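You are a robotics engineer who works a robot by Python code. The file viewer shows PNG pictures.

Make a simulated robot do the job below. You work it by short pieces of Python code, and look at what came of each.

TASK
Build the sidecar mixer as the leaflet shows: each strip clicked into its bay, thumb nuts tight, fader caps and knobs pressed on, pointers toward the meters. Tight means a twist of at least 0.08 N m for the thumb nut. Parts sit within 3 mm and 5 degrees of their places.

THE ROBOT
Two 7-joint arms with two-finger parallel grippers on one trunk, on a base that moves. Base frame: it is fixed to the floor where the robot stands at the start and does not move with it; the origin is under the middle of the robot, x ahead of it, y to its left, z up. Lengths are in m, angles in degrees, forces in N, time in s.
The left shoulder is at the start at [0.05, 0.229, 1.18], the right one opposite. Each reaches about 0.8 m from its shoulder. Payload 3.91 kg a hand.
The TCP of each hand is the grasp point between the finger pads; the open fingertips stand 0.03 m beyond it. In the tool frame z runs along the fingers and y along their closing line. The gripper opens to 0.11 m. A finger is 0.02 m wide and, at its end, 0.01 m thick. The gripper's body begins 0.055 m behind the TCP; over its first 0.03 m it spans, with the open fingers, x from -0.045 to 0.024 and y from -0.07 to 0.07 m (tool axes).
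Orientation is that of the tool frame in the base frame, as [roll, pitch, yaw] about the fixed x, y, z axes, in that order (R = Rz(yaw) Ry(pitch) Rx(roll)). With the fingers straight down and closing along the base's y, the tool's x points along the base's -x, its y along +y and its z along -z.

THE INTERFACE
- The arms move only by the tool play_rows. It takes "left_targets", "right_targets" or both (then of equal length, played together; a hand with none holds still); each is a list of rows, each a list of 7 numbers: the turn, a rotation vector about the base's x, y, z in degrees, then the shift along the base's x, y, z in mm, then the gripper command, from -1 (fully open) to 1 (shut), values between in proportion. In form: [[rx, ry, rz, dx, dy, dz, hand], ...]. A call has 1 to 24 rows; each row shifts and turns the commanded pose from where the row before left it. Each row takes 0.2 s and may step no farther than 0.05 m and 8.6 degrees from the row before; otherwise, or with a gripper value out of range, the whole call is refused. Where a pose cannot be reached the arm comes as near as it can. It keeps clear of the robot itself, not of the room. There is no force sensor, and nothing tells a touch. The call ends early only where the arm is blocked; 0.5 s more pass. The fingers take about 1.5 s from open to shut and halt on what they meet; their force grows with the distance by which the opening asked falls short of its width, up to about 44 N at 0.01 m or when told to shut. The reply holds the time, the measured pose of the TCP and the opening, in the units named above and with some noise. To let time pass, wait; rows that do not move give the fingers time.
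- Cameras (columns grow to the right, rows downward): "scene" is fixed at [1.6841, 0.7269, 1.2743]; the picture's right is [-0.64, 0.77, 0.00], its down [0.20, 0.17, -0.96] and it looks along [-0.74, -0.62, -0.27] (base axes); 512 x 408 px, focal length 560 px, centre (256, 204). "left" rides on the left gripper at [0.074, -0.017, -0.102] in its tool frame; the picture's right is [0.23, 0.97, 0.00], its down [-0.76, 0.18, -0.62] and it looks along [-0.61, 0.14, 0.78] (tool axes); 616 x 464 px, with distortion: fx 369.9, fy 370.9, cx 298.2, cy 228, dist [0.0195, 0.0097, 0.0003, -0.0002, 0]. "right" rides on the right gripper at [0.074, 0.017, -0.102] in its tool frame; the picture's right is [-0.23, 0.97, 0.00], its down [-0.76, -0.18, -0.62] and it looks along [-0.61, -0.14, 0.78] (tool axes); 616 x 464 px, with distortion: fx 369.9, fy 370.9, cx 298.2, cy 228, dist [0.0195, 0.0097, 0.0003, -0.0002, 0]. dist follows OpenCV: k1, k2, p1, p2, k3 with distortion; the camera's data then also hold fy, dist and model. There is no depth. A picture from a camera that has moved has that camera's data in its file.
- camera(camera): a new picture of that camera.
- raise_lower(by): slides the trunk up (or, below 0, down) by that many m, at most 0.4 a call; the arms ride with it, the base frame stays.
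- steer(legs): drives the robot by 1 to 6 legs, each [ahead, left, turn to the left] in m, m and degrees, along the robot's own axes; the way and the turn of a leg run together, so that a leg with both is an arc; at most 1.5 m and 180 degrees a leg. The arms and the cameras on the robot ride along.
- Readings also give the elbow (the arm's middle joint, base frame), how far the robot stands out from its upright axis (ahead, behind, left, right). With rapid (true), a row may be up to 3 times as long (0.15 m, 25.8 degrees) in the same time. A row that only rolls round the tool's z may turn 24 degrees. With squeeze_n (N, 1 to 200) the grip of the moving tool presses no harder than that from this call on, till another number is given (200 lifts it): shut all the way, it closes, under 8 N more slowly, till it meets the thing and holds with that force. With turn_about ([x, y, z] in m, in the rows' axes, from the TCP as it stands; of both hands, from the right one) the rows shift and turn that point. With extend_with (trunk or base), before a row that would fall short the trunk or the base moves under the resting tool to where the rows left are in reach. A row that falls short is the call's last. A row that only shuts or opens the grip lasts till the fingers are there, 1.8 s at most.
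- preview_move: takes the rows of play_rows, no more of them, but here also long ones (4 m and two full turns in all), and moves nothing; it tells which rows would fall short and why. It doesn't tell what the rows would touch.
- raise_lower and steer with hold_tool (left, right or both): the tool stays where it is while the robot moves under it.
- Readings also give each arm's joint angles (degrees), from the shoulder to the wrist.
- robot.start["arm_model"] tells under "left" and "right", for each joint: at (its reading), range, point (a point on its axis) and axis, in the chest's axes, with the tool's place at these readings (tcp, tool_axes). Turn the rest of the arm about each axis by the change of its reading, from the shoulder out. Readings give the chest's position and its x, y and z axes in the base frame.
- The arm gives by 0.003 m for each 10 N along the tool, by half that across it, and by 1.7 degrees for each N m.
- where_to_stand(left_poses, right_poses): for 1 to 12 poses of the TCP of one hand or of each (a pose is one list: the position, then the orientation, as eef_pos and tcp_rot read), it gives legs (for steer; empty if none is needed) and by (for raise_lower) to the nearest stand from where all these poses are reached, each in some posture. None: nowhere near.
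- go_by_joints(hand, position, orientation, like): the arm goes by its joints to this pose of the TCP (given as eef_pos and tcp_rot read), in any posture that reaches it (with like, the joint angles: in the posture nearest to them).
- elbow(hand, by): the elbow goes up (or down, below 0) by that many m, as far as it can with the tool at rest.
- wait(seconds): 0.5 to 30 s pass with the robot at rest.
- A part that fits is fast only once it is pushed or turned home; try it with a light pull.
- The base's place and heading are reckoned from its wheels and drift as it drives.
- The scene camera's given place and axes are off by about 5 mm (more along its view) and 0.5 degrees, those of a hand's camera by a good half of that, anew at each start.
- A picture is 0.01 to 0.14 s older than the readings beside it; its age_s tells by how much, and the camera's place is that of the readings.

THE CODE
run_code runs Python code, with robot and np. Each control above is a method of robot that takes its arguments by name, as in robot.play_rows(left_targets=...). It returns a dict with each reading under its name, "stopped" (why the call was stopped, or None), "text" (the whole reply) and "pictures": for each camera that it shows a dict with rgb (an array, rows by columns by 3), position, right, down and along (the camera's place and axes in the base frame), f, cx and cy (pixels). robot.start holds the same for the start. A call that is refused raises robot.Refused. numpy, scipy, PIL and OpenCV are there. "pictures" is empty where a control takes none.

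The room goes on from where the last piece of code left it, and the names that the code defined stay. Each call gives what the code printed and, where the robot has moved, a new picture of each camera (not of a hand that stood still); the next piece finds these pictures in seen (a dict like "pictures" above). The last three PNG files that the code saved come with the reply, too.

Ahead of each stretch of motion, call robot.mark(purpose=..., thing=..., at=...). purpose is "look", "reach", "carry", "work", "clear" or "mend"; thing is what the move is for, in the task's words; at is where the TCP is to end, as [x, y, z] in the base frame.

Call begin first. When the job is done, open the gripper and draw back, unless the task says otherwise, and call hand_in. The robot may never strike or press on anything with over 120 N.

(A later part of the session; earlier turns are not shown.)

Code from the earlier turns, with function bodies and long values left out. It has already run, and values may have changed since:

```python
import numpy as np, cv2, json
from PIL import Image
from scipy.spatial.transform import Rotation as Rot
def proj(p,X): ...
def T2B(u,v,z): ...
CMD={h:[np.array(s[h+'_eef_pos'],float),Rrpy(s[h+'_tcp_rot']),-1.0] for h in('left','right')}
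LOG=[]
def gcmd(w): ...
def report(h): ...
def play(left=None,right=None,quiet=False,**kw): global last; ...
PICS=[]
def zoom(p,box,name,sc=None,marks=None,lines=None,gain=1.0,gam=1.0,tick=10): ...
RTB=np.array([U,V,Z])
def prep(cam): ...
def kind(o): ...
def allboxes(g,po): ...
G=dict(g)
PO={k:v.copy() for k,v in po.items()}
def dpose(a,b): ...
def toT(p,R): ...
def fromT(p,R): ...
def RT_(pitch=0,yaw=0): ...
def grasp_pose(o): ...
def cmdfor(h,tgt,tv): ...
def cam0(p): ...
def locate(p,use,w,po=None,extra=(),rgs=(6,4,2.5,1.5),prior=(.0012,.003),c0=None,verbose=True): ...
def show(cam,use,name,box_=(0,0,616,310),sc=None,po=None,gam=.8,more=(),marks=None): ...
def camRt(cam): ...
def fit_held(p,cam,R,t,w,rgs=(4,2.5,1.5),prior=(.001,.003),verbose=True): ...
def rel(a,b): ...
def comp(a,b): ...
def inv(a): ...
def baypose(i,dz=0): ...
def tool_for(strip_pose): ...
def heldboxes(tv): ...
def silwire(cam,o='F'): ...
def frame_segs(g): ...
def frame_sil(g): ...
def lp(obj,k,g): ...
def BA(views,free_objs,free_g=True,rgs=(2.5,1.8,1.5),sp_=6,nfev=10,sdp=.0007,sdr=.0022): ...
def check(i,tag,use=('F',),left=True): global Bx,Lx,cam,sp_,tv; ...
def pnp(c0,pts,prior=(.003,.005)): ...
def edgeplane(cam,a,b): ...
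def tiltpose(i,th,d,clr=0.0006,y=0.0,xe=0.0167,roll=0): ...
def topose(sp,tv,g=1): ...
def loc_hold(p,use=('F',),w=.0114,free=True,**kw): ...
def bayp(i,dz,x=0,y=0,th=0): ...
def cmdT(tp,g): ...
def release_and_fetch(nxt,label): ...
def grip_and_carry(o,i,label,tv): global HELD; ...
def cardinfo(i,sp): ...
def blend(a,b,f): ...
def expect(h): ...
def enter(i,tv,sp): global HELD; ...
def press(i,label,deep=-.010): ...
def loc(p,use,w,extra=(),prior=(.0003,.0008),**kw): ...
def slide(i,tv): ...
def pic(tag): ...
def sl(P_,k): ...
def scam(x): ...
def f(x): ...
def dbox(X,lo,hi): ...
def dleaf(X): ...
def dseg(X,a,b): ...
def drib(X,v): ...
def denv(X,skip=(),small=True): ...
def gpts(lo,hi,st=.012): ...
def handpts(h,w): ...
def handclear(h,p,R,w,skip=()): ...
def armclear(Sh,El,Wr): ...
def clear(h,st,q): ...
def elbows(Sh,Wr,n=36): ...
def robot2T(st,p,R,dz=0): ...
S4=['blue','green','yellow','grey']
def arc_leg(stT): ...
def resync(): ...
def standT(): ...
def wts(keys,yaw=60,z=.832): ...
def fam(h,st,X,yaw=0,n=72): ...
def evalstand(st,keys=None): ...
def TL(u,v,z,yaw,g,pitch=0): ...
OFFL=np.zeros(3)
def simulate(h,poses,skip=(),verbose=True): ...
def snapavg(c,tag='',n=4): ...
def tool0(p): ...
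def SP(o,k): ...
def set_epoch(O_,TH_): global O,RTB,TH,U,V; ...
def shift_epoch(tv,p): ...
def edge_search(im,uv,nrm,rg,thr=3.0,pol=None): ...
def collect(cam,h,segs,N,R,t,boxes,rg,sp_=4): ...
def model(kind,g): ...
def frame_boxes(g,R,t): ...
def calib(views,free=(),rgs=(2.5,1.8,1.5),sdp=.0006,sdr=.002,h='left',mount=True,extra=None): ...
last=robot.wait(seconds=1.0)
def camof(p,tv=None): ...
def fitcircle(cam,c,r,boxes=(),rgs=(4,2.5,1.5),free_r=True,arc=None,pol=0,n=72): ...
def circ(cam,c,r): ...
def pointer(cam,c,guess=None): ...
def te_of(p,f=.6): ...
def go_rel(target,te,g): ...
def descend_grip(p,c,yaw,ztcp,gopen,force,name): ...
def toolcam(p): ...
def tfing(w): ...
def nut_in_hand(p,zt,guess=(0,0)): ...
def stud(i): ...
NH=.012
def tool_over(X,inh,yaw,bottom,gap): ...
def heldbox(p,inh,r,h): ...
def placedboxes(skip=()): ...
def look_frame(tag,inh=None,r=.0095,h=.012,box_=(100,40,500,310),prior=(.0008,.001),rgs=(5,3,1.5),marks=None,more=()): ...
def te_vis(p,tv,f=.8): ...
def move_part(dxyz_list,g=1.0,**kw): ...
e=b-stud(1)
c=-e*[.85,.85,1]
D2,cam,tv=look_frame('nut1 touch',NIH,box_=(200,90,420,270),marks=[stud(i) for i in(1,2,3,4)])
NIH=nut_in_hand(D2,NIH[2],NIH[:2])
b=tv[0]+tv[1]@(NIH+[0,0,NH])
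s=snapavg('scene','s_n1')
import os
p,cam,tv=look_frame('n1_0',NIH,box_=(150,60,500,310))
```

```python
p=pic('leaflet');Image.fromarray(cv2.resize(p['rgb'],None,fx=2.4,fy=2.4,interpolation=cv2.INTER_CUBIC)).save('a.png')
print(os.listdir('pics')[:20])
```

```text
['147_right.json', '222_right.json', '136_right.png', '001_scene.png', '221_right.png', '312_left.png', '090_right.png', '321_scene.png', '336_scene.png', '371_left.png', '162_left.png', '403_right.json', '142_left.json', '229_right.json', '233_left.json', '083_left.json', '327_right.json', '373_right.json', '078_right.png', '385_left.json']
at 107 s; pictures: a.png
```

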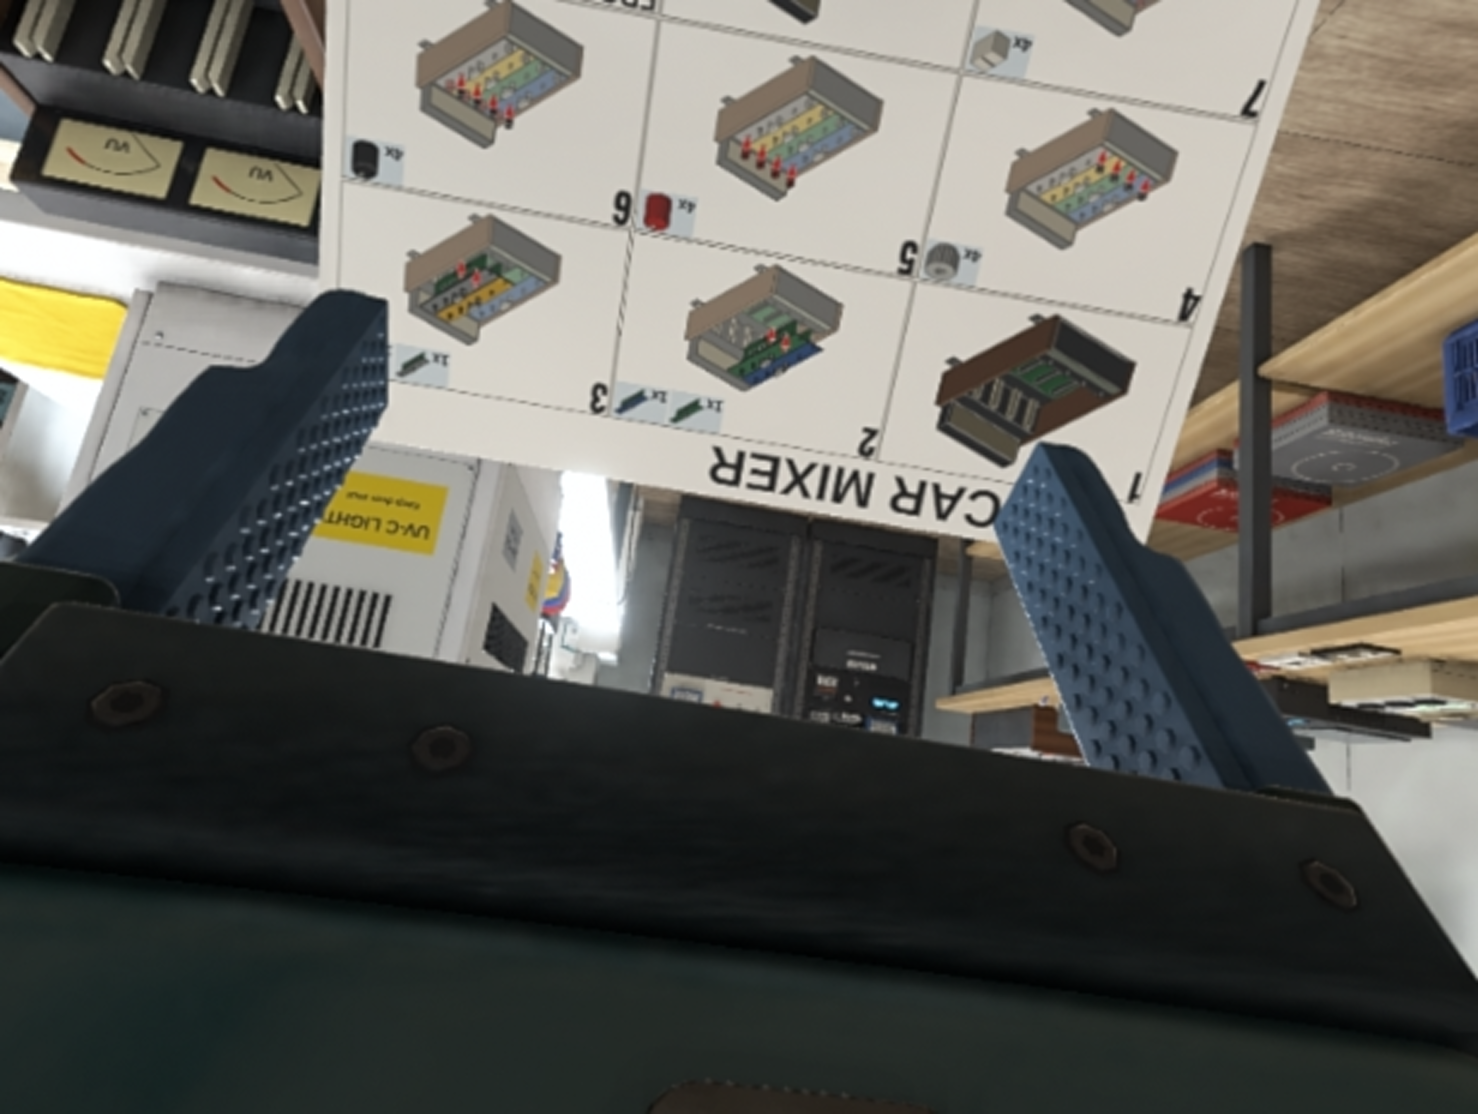

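```python
S1=stud(1)
robot.mark(purpose='carry',thing='thumb nut onto the stud of the MIC strip',at=list(T2B(0.0508,-0.492,0.912)))
move_part([(0.0003,0.0005,-0.004)])
p,cam,tv=look_frame('n1_1',NIH,box_=(150,60,500,310))
print(tv[0], (tv[0]+tv[1]@np.array([NIH[0],NIH[1],NIH[2]+NH])-stud(1))*1000)
nut_in_hand(p,NIH[2],NIH[:2])
```

```text
left t 107.1 pos [ 0.4996 -0.1138  0.9119] T [ 0.0487 -0.4922  0.9112] err mm [-2.6  1.2  0.5] deg [ 0.31 -0.08  0.16] open 0.0163 q [67.4, 45.4, -104.1, 123.5, -120.7, 75.2, 158.1] elbowT [ 0.243 -0.278  1.19 ] stop None
locate n 466 med px 0.22 corr [ 2.41 -0.11  0.61] [ 0.31  0.22 -0.05] sd mm [0.2  0.12 0.18]
  vis-meas [ 1.96  0.52  0.61  0.31  0.22 -0.05]
  vis-cmd [-0.94  0.81  1.07  0.63  0.25  0.11]
[ 0.0507 -0.4916  0.9118] [-0.4352  0.161  -6.38  ]
nut in hand [ 1.22 -0.09 21.14] r 2.79 48 rim [ 1.17 -0.13 21.14] r 8.63
at 107 s; pictures: scene, left, a.png
```

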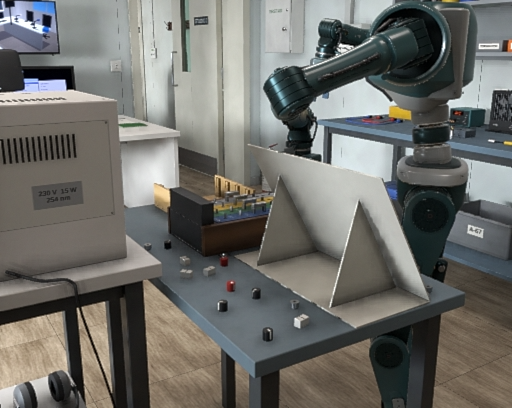

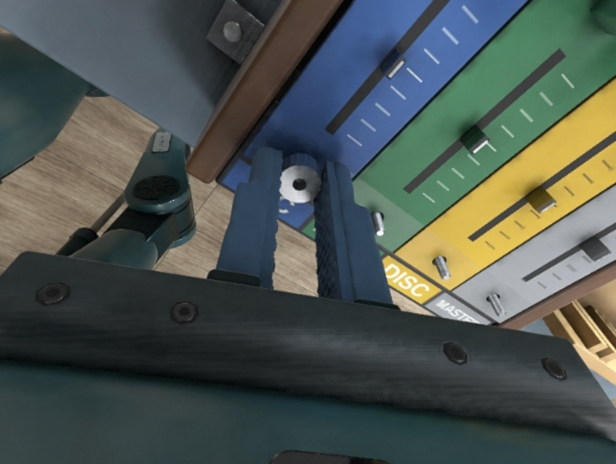

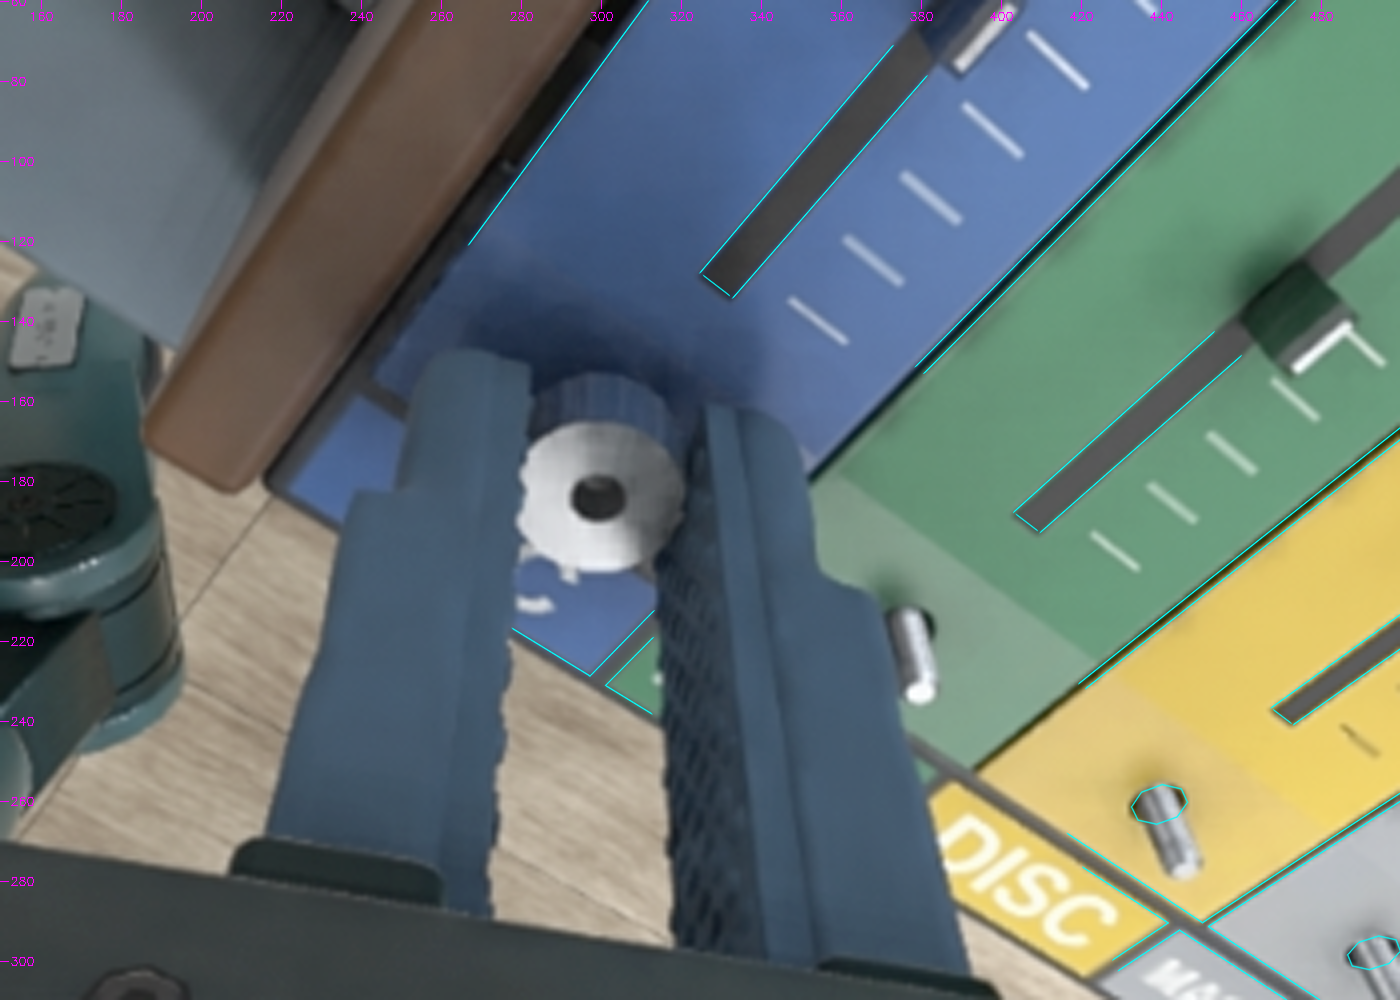

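```python
move_part([(0.0003,0.0,-0.004)])
p,cam,tv=look_frame('n1_2',NIH,box_=(150,60,500,310))
print(tv[0], (tv[0]+tv[1]@np.array([NIH[0],NIH[1],NIH[2]+NH])-stud(1))*1000)
nut_in_hand(p,NIH[2],NIH[:2])
```

```text
left t 107.6 pos [ 0.4996 -0.1138  0.9118] T [ 0.0487 -0.4922  0.9111] err mm [-2.9  1.3  4.4] deg [ 0.21 -0.09  0.06] open 0.0163 q [67.3, 45.4, -104.1, 123.4, -120.8, 75.1, 157.9] elbowT [ 0.243 -0.278  1.19 ] stop None
locate n 465 med px 0.23 corr [ 2.33 -0.    0.67] [0.31 0.22 0.01] sd mm [0.19 0.12 0.17]
  vis-meas [1.93 0.55 0.67 0.31 0.22 0.01]
  vis-cmd [-1.26  0.84  5.03  0.53  0.21  0.07]
[ 0.0506 -0.4916  0.9118] [-0.434   0.1336 -6.4238]
nut in hand [ 1.21 -0.09 21.14] r 2.78 48 rim [ 1.16 -0.12 21.14] r 8.63
at 108 s; pictures: scene, a.png
```

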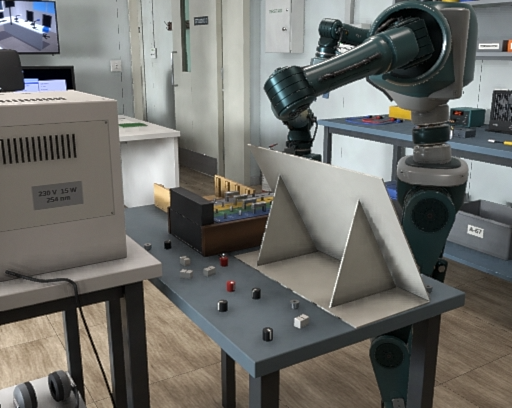

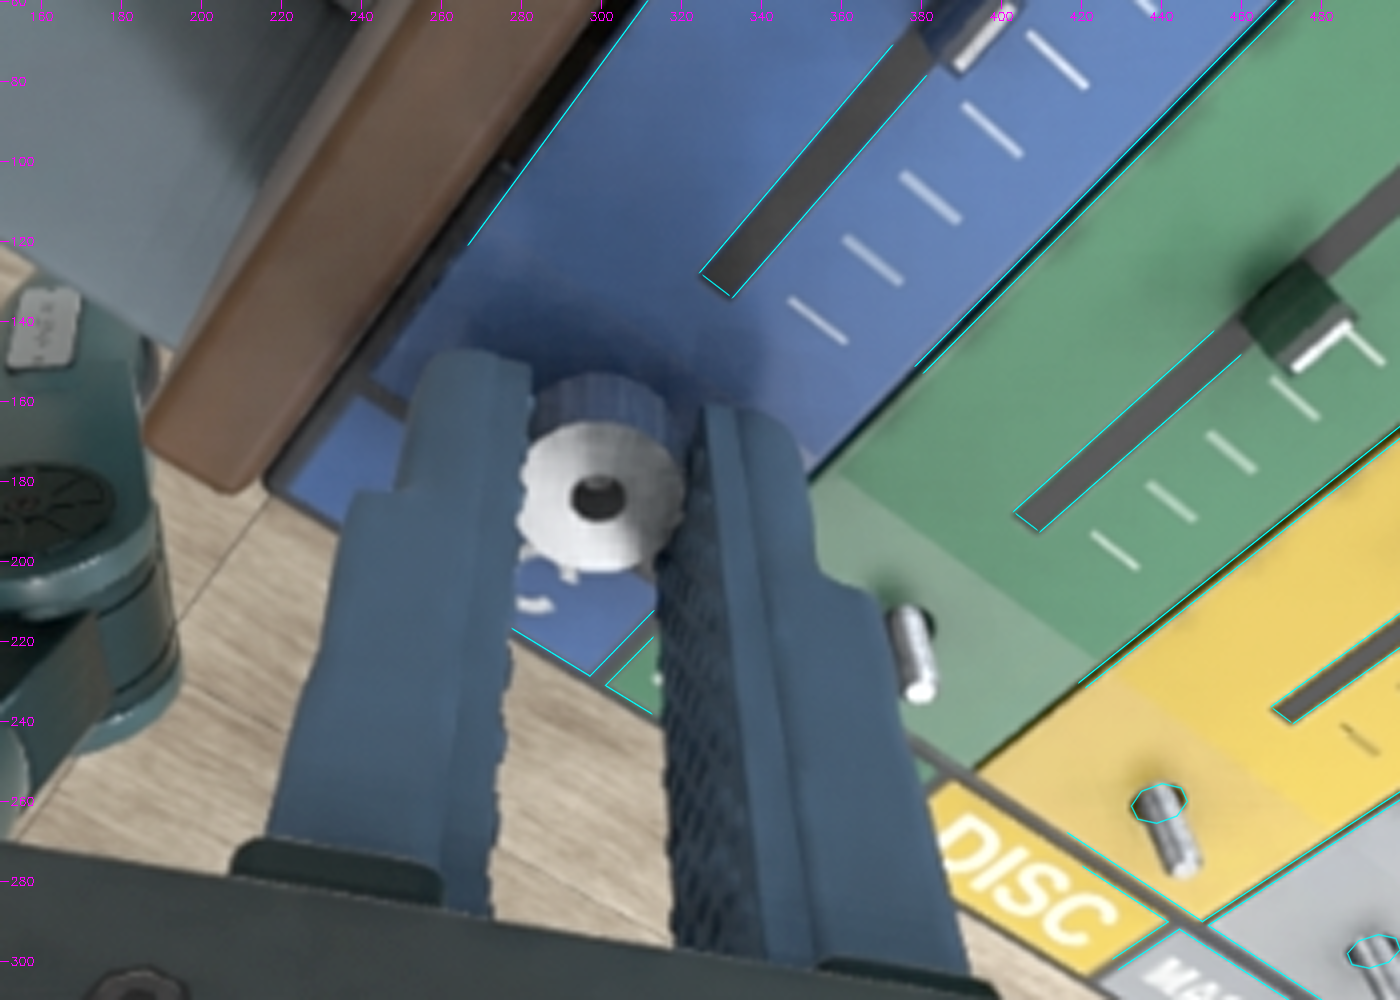

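```python
def yaw_of(R):
    # yaw psi of a (near) vertical tool, T frame
    x=-R[:,0];return np.degrees(np.arctan2(x[1],x[0]))
print(yaw_of(RT_(0,30)),yaw_of(toT(*CMD['left'][:2])[1]))
def spin_poses(deg,inh,g,start=None,stepdeg=23.5,ease=True):
    p0,R0,_=start or CMD['left'];a=R0.apply([inh[0],inh[1],0]);ax=-R0.apply([0,0,1])
    tot=abs(deg)/stepdeg
    if ease and tot>1.5: n=int(np.ceil(tot+1));w=np.ones(n);w[0]=w[-1]=.5
    else: n=int(np.ceil(tot));w=np.ones(n)
    d=w/w.sum()*deg;ps=[]
    for c in np.cumsum(d):
        Q=Rot.from_rotvec(ax*np.radians(c));ps.append((p0+a-Q.apply(a),Q*R0,g))
    return ps,[[float(x) for x in np.r_[ax*di,0,0,0,g]] for di in d],a
def spin(deg,inh,g=1.0,quiet=False,**kw):
    global last
    ps,rows,a=spin_poses(deg,inh,g)
    r=robot.play_rows(left_targets=rows,turn_about=[float(x) for x in a],**kw);last=r;CMD['left']=list(ps[-1]);LOG.append({k:v for k,v in r.items() if k!='pictures'})
    if r['stopped']: print('STOPPED',r['text'])
    if not quiet: report('left')
NIH=np.array([.0012,-.0001,.02114])
ps,rows,a=spin_poses(-323,NIH,gcmd(.017))
o=simulate('left',ps,skip=('stud','studs'))
for x in o: print(x)
```

```text
29.999999999999993 -157.00000000000003
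sim: arm 73 fingers (71, 'handles') body (61, 'leaflet') joint margin -7 ok True end [107, 15, -154, 122, -112, 31, -140] [ 0.187 -0.425  1.357]
(0, True, 73, (82, 'leaflet'), (61, 'leaflet'), 21, [68, 45, -106, 123, -121, 73, 146], array([ 0.24 , -0.279,  1.193]))
(1, True, 79, (79, 'leaflet'), (72, 'leaflet'), 21, [71, 44, -110, 123, -120, 71, 125], array([ 0.242, -0.285,  1.203]))
(2, True, 85, (78, 'handles'), (78, 'leaflet'), 21, [75, 44, -113, 123, -119, 69, 103], array([ 0.244, -0.292,  1.213]))
(3, True, 90, (73, 'handles'), (76, 'handles'), 21, [78, 43, -117, 123, -119, 67, 81], array([ 0.245, -0.299,  1.224]))
(4, True, 96, (72, 'handles'), (76, 'handles'), 21, [81, 42, -120, 123, -118, 64, 59], array([ 0.246, -0.306,  1.235]))
(5, True, 101, (72, 'handles'), (76, 'handles'), 21, [84, 40, -124, 123, -117, 62, 38], array([ 0.246, -0.314,  1.246]))
(6, True, 106, (72, 'handles'), (76, 'handles'), 19, [87, 39, -128, 123, -116, 59, 16], array([ 0.245, -0.324,  1.258]))
(7, True, 111, (77, 'handles'), (78, 'handles'), 16, [90, 37, -131, 123, -115, 56, -6], array([ 0.243, -0.334,  1.27 ]))
(8, True, 116, (79, 'leaflet'), (83, 'handles'), 12, [93, 34, -135, 123, -115, 53, -27], array([ 0.239, -0.345,  1.283]))
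(9, True, 122, (77, 'leaflet'), (80, 'handles'), 9, [96, 32, -138, 122, -114, 50, -48], array([ 0.235, -0.357,  1.296]))
(10, True, 128, (75, 'handles'), (77, 'leaflet'), 5, [98, 29, -142, 122, -113, 47, -69], array([ 0.228, -0.37 ,  1.309]))
(11, True, 134, (71, 'handles'), (75, 'handles'), 2, [101, 26, -145, 122, -112, 43, -90], array([ 0.22 , -0.384,  1.322]))
(12, True, 141, (72, 'handles'), (77, 'handles'), -2, [104, 22, -149, 122, -112, 39, -110], array([ 0.209, -0.399,  1.336]))
(13, True, 148, (72, 'handles'), (75, 'handles'), -5, [106, 18, -152, 122, -112, 34, -130], array([ 0.196, -0.416,  1.35 ]))
(14, True, 151, (72, 'handles'), (75, 'handles'), -7, [107, 15, -154, 122, -112, 31, -140], array([ 0.187, -0.425,  1.357]))
at 108 s; pictures: none, as the robot has not moved
```

```python
robot.mark(purpose='work',thing='screw the thumb nut down on the MIC strip',at=list(T2B(0.0508,-0.492,0.909)))
def nutlook(tag,i,inh,box_=(150,60,500,310)):
    p,cam,tv=look_frame(tag,inh,box_=box_)
    c=nut_in_hand(p,inh[2],inh[:2])
    b=tv[0]+tv[1]@np.array([c[0],c[1],c[2]+NH]);print('nut bottom: off axis',((b-stud(i))[:2]*1000).round(2),'above plate %.2f'%((b[2]-0.8742)*1000),'yaw vis %.2f cmd %.2f'%(yaw_of(tv[1]),yaw_of(p['cmdT'][1])))
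    return p,cam,tv
try:
    spin(-180,NIH)
    p,cam,tv=nutlook('n1_3',1,NIH)
except robot.Refused as e: print('refused',e)
```

```text
left t 109.8 pos [ 0.5041 -0.1152  0.9098] T [ 0.0534 -0.492   0.9091] err mm [-0.8 -0.4  2.4] deg [ 0.3   0.02 -0.14] open 0.0163 q [87.8, 39.2, -126.5, 124.1, -114.9, 60.6, -14.5] elbowT [ 0.246 -0.326  1.256] stop None
locate n 504 med px 0.22 corr [-0.93  1.5   0.66] [-0.04 -0.05  0.09] sd mm [0.09 0.12 0.08]
  vis-meas [-0.91  1.52  0.68 -0.04 -0.05  0.09]
  vis-cmd [-1.53  0.83  3.04  0.23  0.07 -0.05]
nut in hand [ 0.07  0.18 21.14] r 2.81 48 rim [ 0.06  0.17 21.14] r 8.72
nut bottom: off axis [0.38 0.74] above plate 2.48 yaw vis 22.95 cmd 23.00
at 110 s; pictures: scene, left, a.png
```

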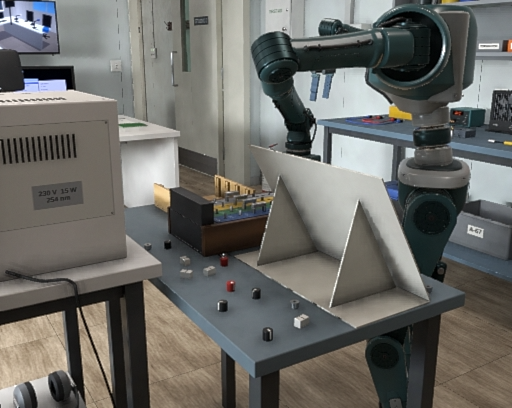

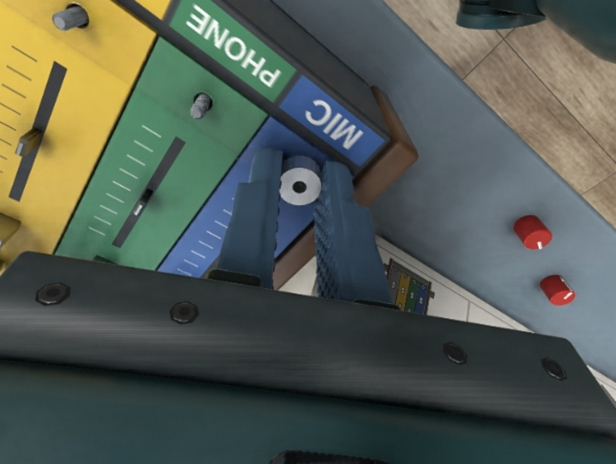

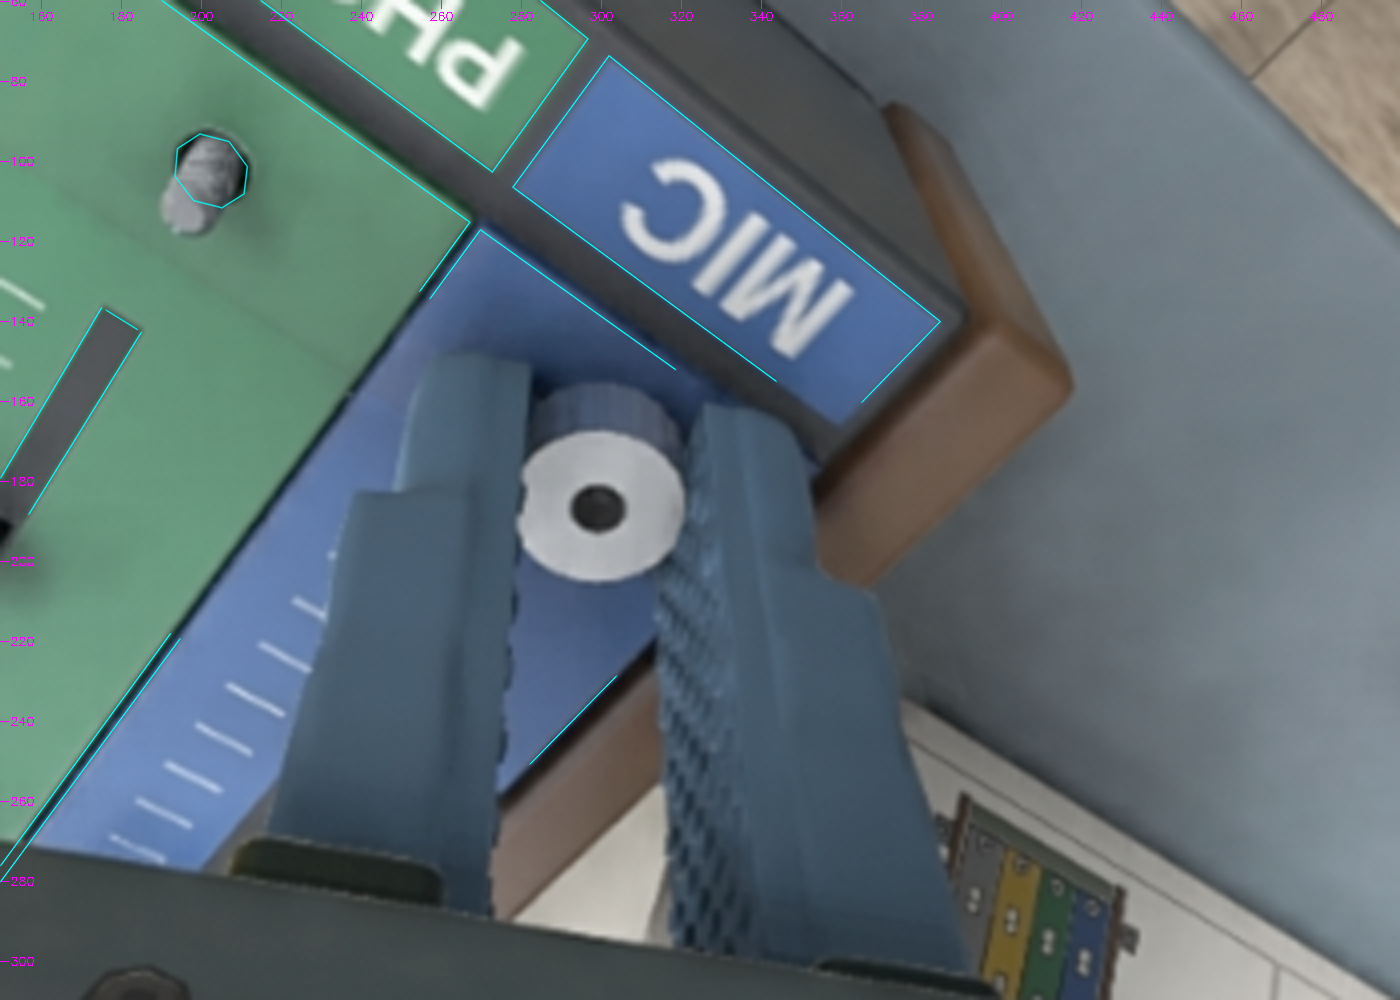

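```python
def nut_height(p,i,inh,verbose=True):
    p['occ']=heldbox(p,inh,.0095,.012)+placedboxes()
    cam,tv=loc(p,['F']+S4,p['w'],extra=p['occ'],prior=(.0008,.001),rgs=(5,3,1.5),verbose=False)
    tc=toolcam(p);c,r,n_,e=fitcircle(tc,np.array(inh),.0028,boxes=tfing(p['w']),rgs=(5,3,1.5),pol=-1,n=48)
    c2,r2,n2,e2=fitcircle(tc,c,.0086,boxes=tfing(p['w']),rgs=(2,1.5),pol=0)
    X=tv[0]+tv[1]@c2;o=cam['position'];d=X-o;S=stud(i)
    t=((S-o)[:2]@d[:2])/(d[:2]@d[:2]);Y=o+t*d
    ih=tv[1].T@(Y-tv[0])
    if verbose: print(p['tag'],'nut top above plate %.2f'%((Y[2]-.8742)*1000),'miss %.2f'%(np.cross(d[:2]/np.linalg.norm(d[:2]),(Y-S)[:2])*1000),'r %.2f'%(r2*t*1000),'in hand',(ih*1000).round(2),'tcp above plate %.2f'%((tv[0][2]-.8742)*1000))
    return Y,ih,cam,tv
for t in ['n1_0','n1_1','n1_2','n1_3']: nut_height(pic(t),1,NIH)
A=[zoom(pic(t),(265,135,335,215),None,sc=9,gam=.7,tick=0) for t in ['n1_2','n1_3']]
Image.fromarray(np.hstack(A)).save('a.png')
```

```text
n1_0 nut top above plate 21.96 miss 0.41 r 8.56 in hand [ 1.7  -0.22 20.09] tcp above plate 42.04
n1_1 nut top above plate 16.88 miss -0.32 r 8.60 in hand [ 1.39 -0.18 20.77] tcp above plate 37.65
n1_2 nut top above plate 16.87 miss -0.30 r 8.60 in hand [ 1.4  -0.17 20.74] tcp above plate 37.61
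n1_3 nut top above plate 15.64 miss 0.31 r 8.64 in hand [ 0.77  0.   19.97] tcp above plate 35.62
at 110 s; pictures: a.png
```

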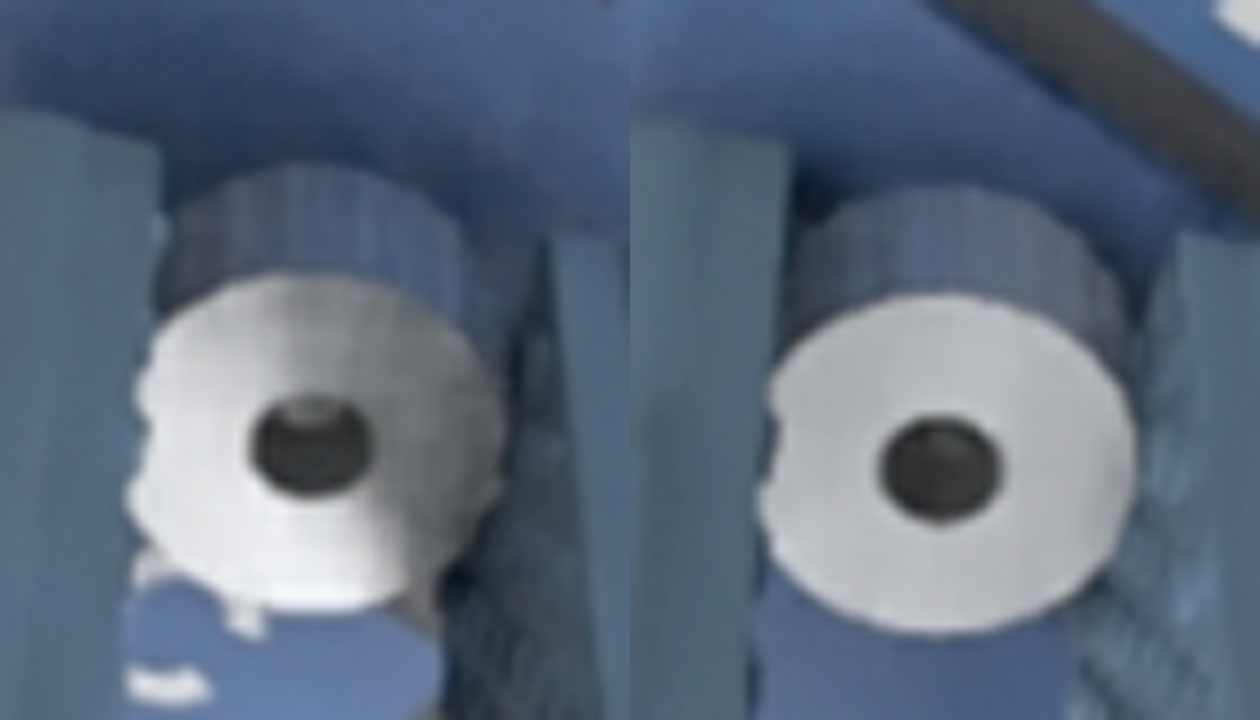

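```python
def holeview(p,inh,gain=3.):
    tc=toolcam(p);c,r,n_,e=fitcircle(tc,np.array(inh),.0028,boxes=tfing(p['w']),rgs=(5,3,1.5),pol=-1,n=48)
    res=.00002;a=np.arange(-.004,.004,res);X,Y=np.meshgrid(-a,a,indexing='ij')
    uv=proj(tc,np.c_[X.ravel()+c[0],Y.ravel()+c[1],np.full(X.size,c[2])]).astype(np.float32).reshape(*X.shape,2)
    im=cv2.remap(p['rgb'].astype(np.float32),uv[...,0],uv[...,1],cv2.INTER_CUBIC).mean(2)
    k=np.hypot(X,Y)<.0022;lo=np.percentile(im[k],5);hi=np.percentile(im[k],97)
    o=np.clip((im-lo)/(max(hi-lo,15)*1.2),0,1);o=(np.dstack([o]*3)*255).astype(np.uint8).copy()
    for t in range(0,400,50): cv2.line(o,(0,t),(12,t),(255,0,0),1)
    return o
p=snapavg('left','n1_3b',n=12)
Image.fromarray(np.hstack([holeview(pic(t),NIH) for t in ['n1_1','n1_2','n1_3','n1_3b']])).save('a.png')
```

```text
at 110 s; pictures: a.png
```

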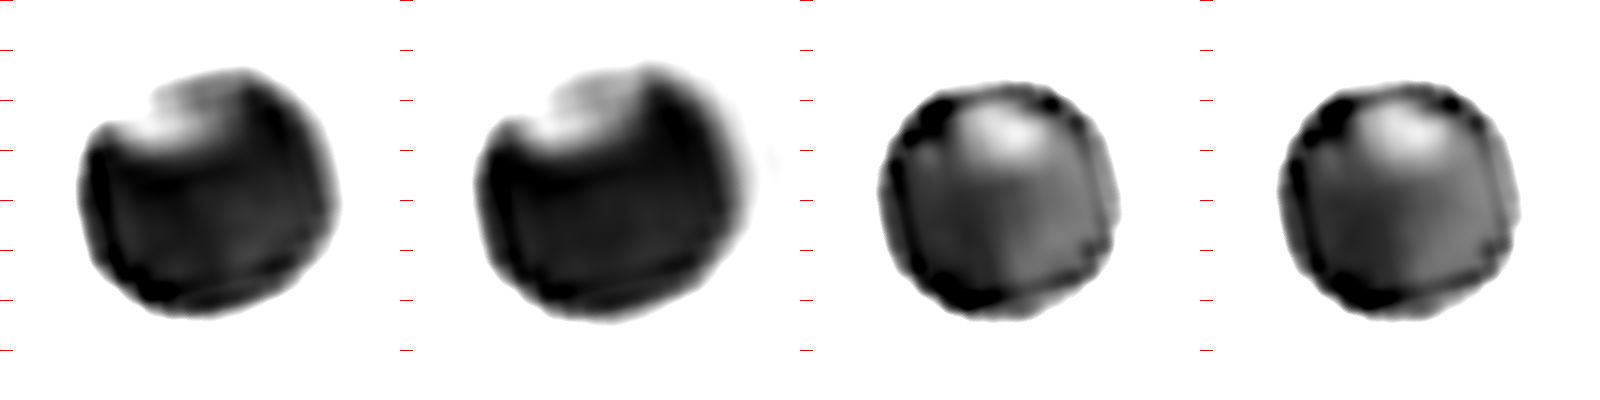

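```python
spin(-140,np.array([.0009,0,0]))
p=snapavg('left','n1_4',n=8)
Y,ih,cam,tv=nut_height(p,1,np.array([.0005,0,.02114]));print('vis-cmd',dpose(tv,p['cmdT']))
nut_in_hand(p,.02114,(.0001,.0002))
Image.fromarray(np.hstack([holeview(pic(t),[.0005,0,.02114]) for t in ['n1_2','n1_3b','n1_4']])).save('b.png')
show(cam,['F']+S4,'a.png',(150,60,500,310))
```

```text
left t 111.5 pos [ 0.5021 -0.1154  0.9094] T [ 0.0516 -0.4929  0.9087] err mm [-1.3  0.   2. ] deg [0.07 0.07 0.06] open 0.0163 q [90.9, 36.8, -130.4, 123.8, -114.0, 57.2, -152.5] elbowT [ 0.242 -0.335  1.267] stop None
n1_4 nut top above plate 15.65 miss -0.35 r 8.65 in hand [ 1.09 -0.15 19.29] tcp above plate 34.94
vis-cmd [-1.39  0.53  2.36  0.12  0.44  0.19]
nut in hand [ 0.    0.17 21.14] r 2.80 48 rim [-0.03  0.12 21.14] r 8.78
at 111 s; pictures: scene, left, b.png, a.png
```

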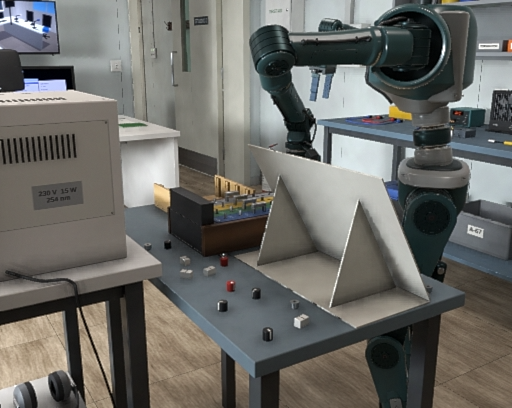

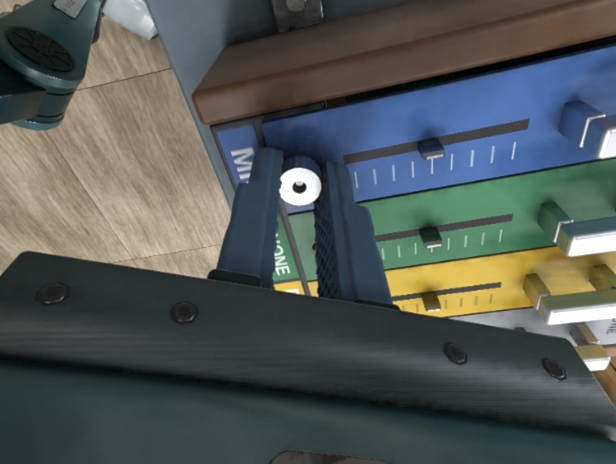

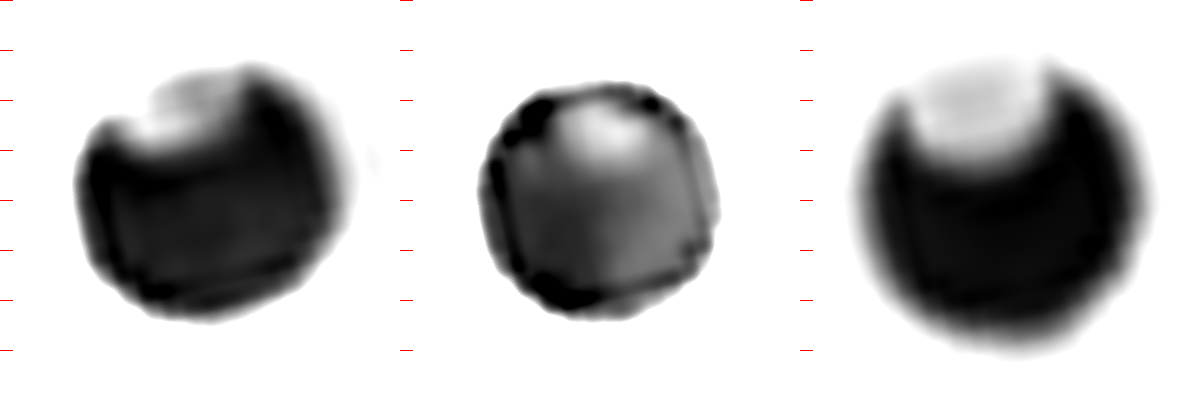

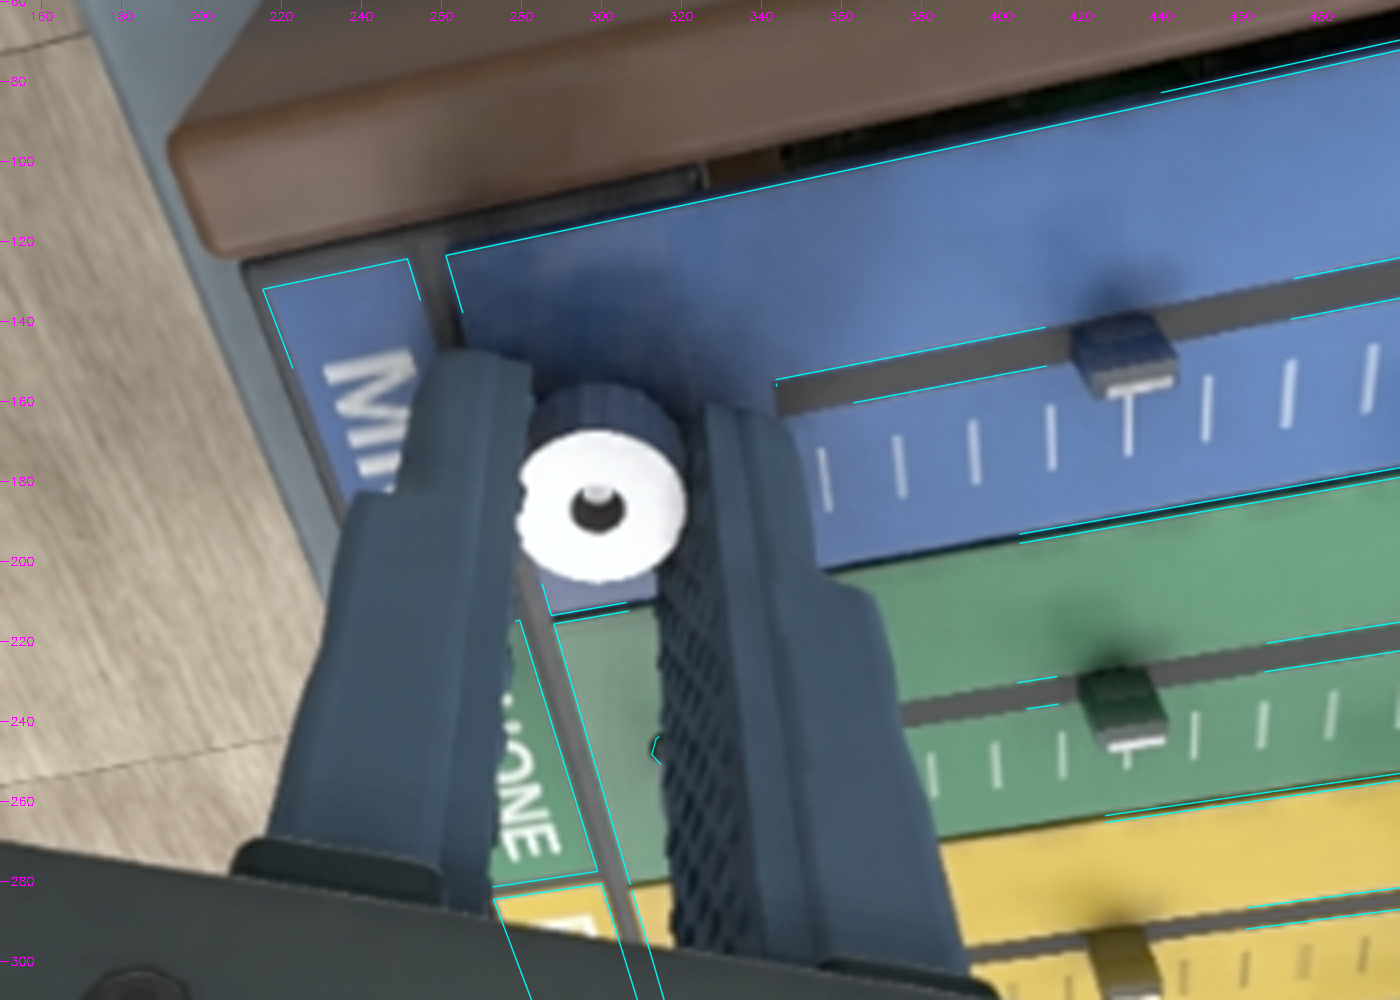

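```python
def cmdT(): return toT(*CMD['left'][:2])
def back_stroke(deg,xyz,gopen=gcmd(.025)):
    """open, then roll back by deg, ending with the commanded TCP at xyz (T)"""
    p0,R0,_=CMD['left'];p1=T2B(*xyz)
    ps,rows,a=spin_poses(deg,[0,0,0],gopen)
    play(left=[(p0,R0,gopen),(p1,R0,gopen)]+[(p1,R,gopen) for _,R,_ in ps])
print(cmdT()[0],S1)
back_stroke(322,(S1[0]+.0005,S1[1]-.0005,.8742+.0372-.0012))
p=snapavg('left','n1_5',n=8)
Y,ih,cam,tv=nut_height(p,1,np.array([0,0,.0215]));print('vis-cmd',dpose(tv,p['cmdT']))
Image.fromarray(np.hstack([holeview(pic(t),[.0005,0,.02114]) for t in ['n1_2','n1_4','n1_5']])).save('b.png')
show(cam,['F']+S4,'a.png',(220,100,400,240))
```

```text
[ 0.0528 -0.4925  0.9068] [ 0.0519 -0.491   0.8851]
left t 115.6 pos [ 0.503  -0.1142  0.9111] T [ 0.052  -0.4914  0.9104] err mm [-0.4  0.2  0.2] deg [ 0.22 -0.18  0.06] open 0.0253 q [48.3, 46.6, -81.5, 124.4, -125.8, 87.7, 152.1] elbowT [ 0.219 -0.244  1.127] stop None
n1_5 nut top above plate 15.81 miss -0.24 r 8.58 in hand [ 0.5  -0.52 20.36] tcp above plate 36.16
vis-cmd [-0.88 -0.12  0.16  0.35 -0.01  0.09]
at 116 s; pictures: scene, left, b.png, a.png
```

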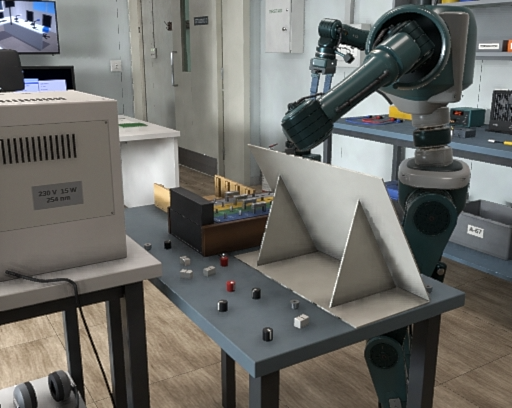

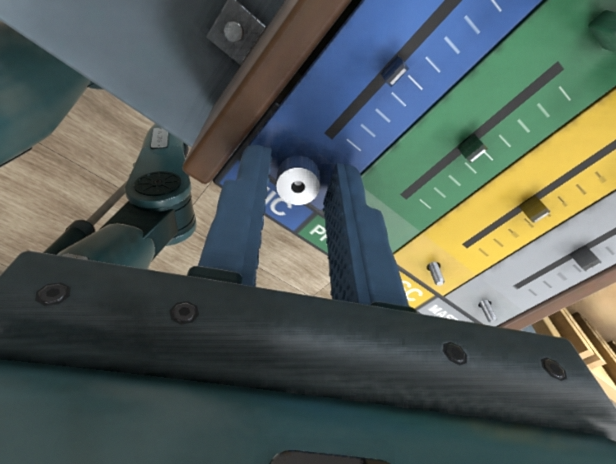

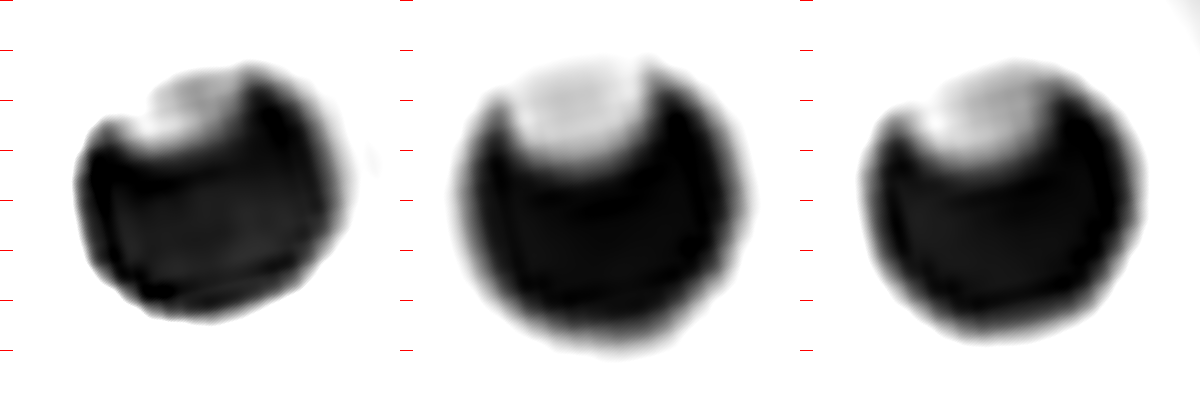

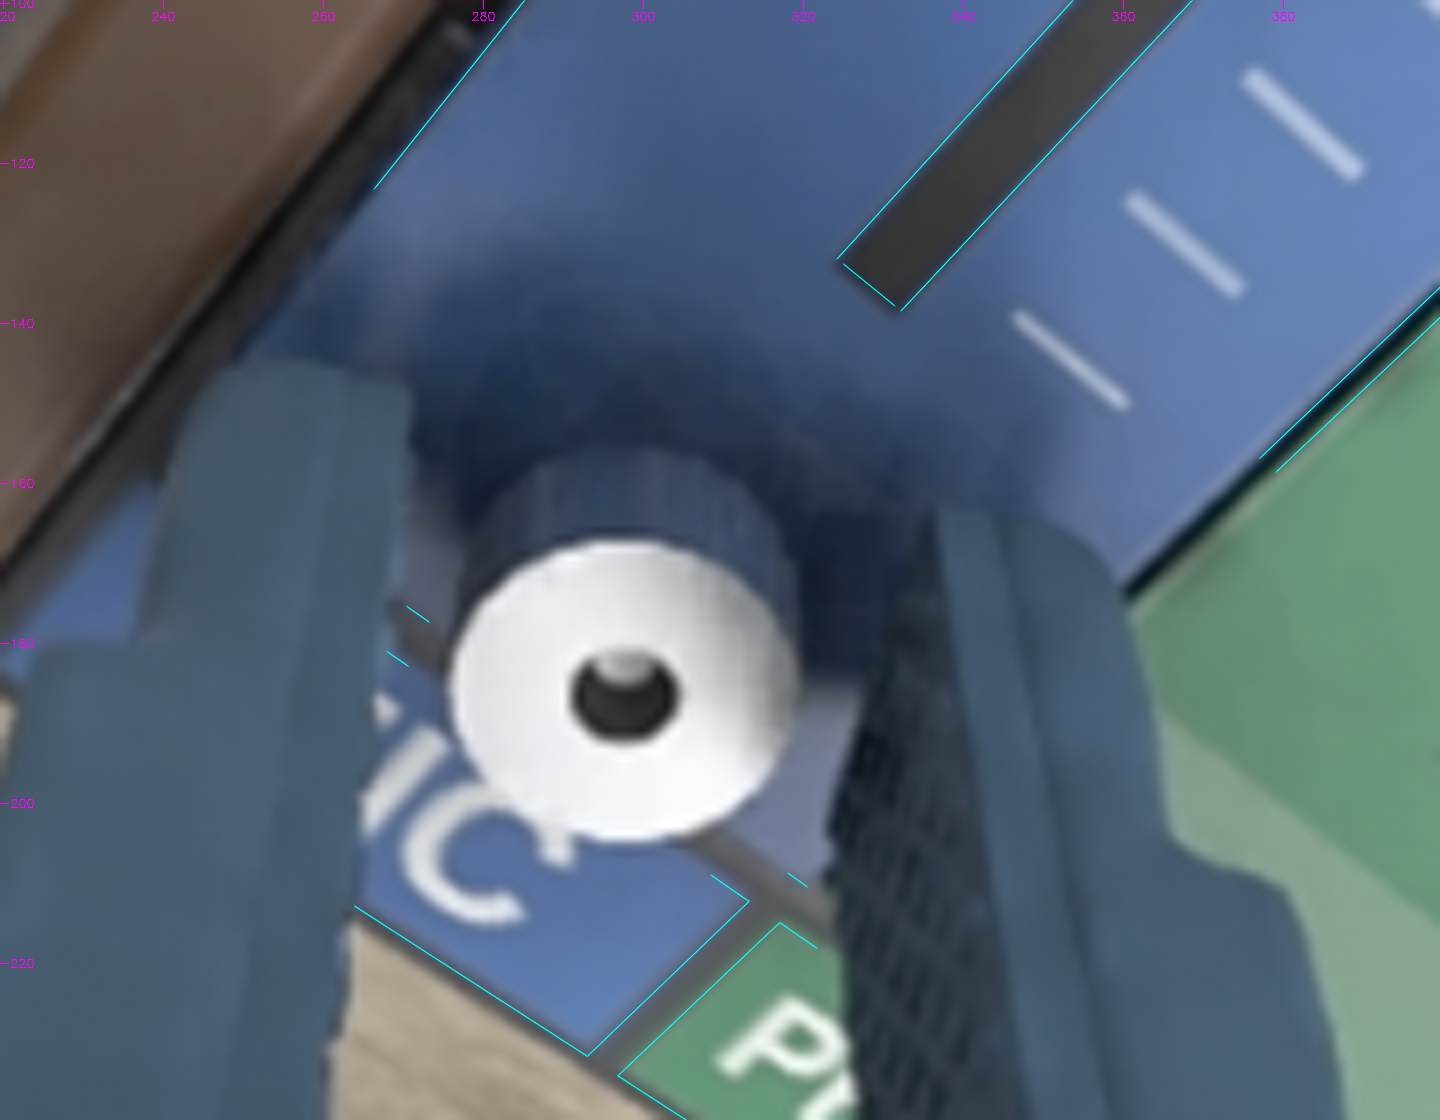

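```python
o=simulate('left',[CMD['left']],skip=('stud','studs'))
s=snapavg('scene','s_n1b');s0=pic('s_n1')
A=[zoom(q,(220,70,400,230),None,sc=4,tick=0) for q in (s0,s)]
Image.fromarray(np.hstack(A)).save('a.png')
d=np.abs(s['rgb'].astype(int)-s0['rgb']).max(2)
Image.fromarray(cv2.resize(np.clip(d*4,0,255).astype(np.uint8),None,fx=2,fy=2)).save('b.png')
print([ (j['range']) for j in robot.start['arm_model']['left']['joints']] if 'joints' in robot.start['arm_model']['left'] else robot.start['arm_model']['left'])
```

```text
sim: arm 19 fingers (79, 'handles') body (67, 'leaflet') joint margin 19 ok True end [48, 47, -82, 125, -126, 87, 152] [ 0.219 -0.243  1.127]
{'at': [108.88, 30.69, -92.2, 90.62, -73.63, 97.2, -119.31], 'range': [[-66.0, 170.0], [-23.0, 147.0], [-147.0, 147.0], [2.0, 144.0], [-164.0, 164.0], [-115.0, 115.0], [-172.0, 172.0]], 'point': [[0.05, 0.1646, 0.0], [0.05, 0.229, 0.0], [0.1257, 0.2765, 0.0259], [0.3121, 0.37, 0.0888], [0.3752, 0.297, 0.1065], [0.4744, 0.1206, 0.1321], [0.4744, 0.1206, 0.0771]], 'axis': [[0.0, -1.0, 0.0], [-0.3236, 0.0, 0.9462], [-0.8137, -0.5103, -0.2783], [0.3048, 0.0331, -0.9519], [-0.4861, 0.8648, -0.1256], [0.8717, 0.49, 0.0], [-0.0002, 0.0002, 1.0]], 'slides': [False, False, False, False, False, False, False], 'tcp': [0.4744, 0.1205, -0.0579], 'tool_axes': [[-1.0, -0.0005, -0.0002], [-0.0005, 1.0, -0.0002], [0.0002, -0.0002, -1.0]]}
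at 116 s; pictures: a.png, b.png
```

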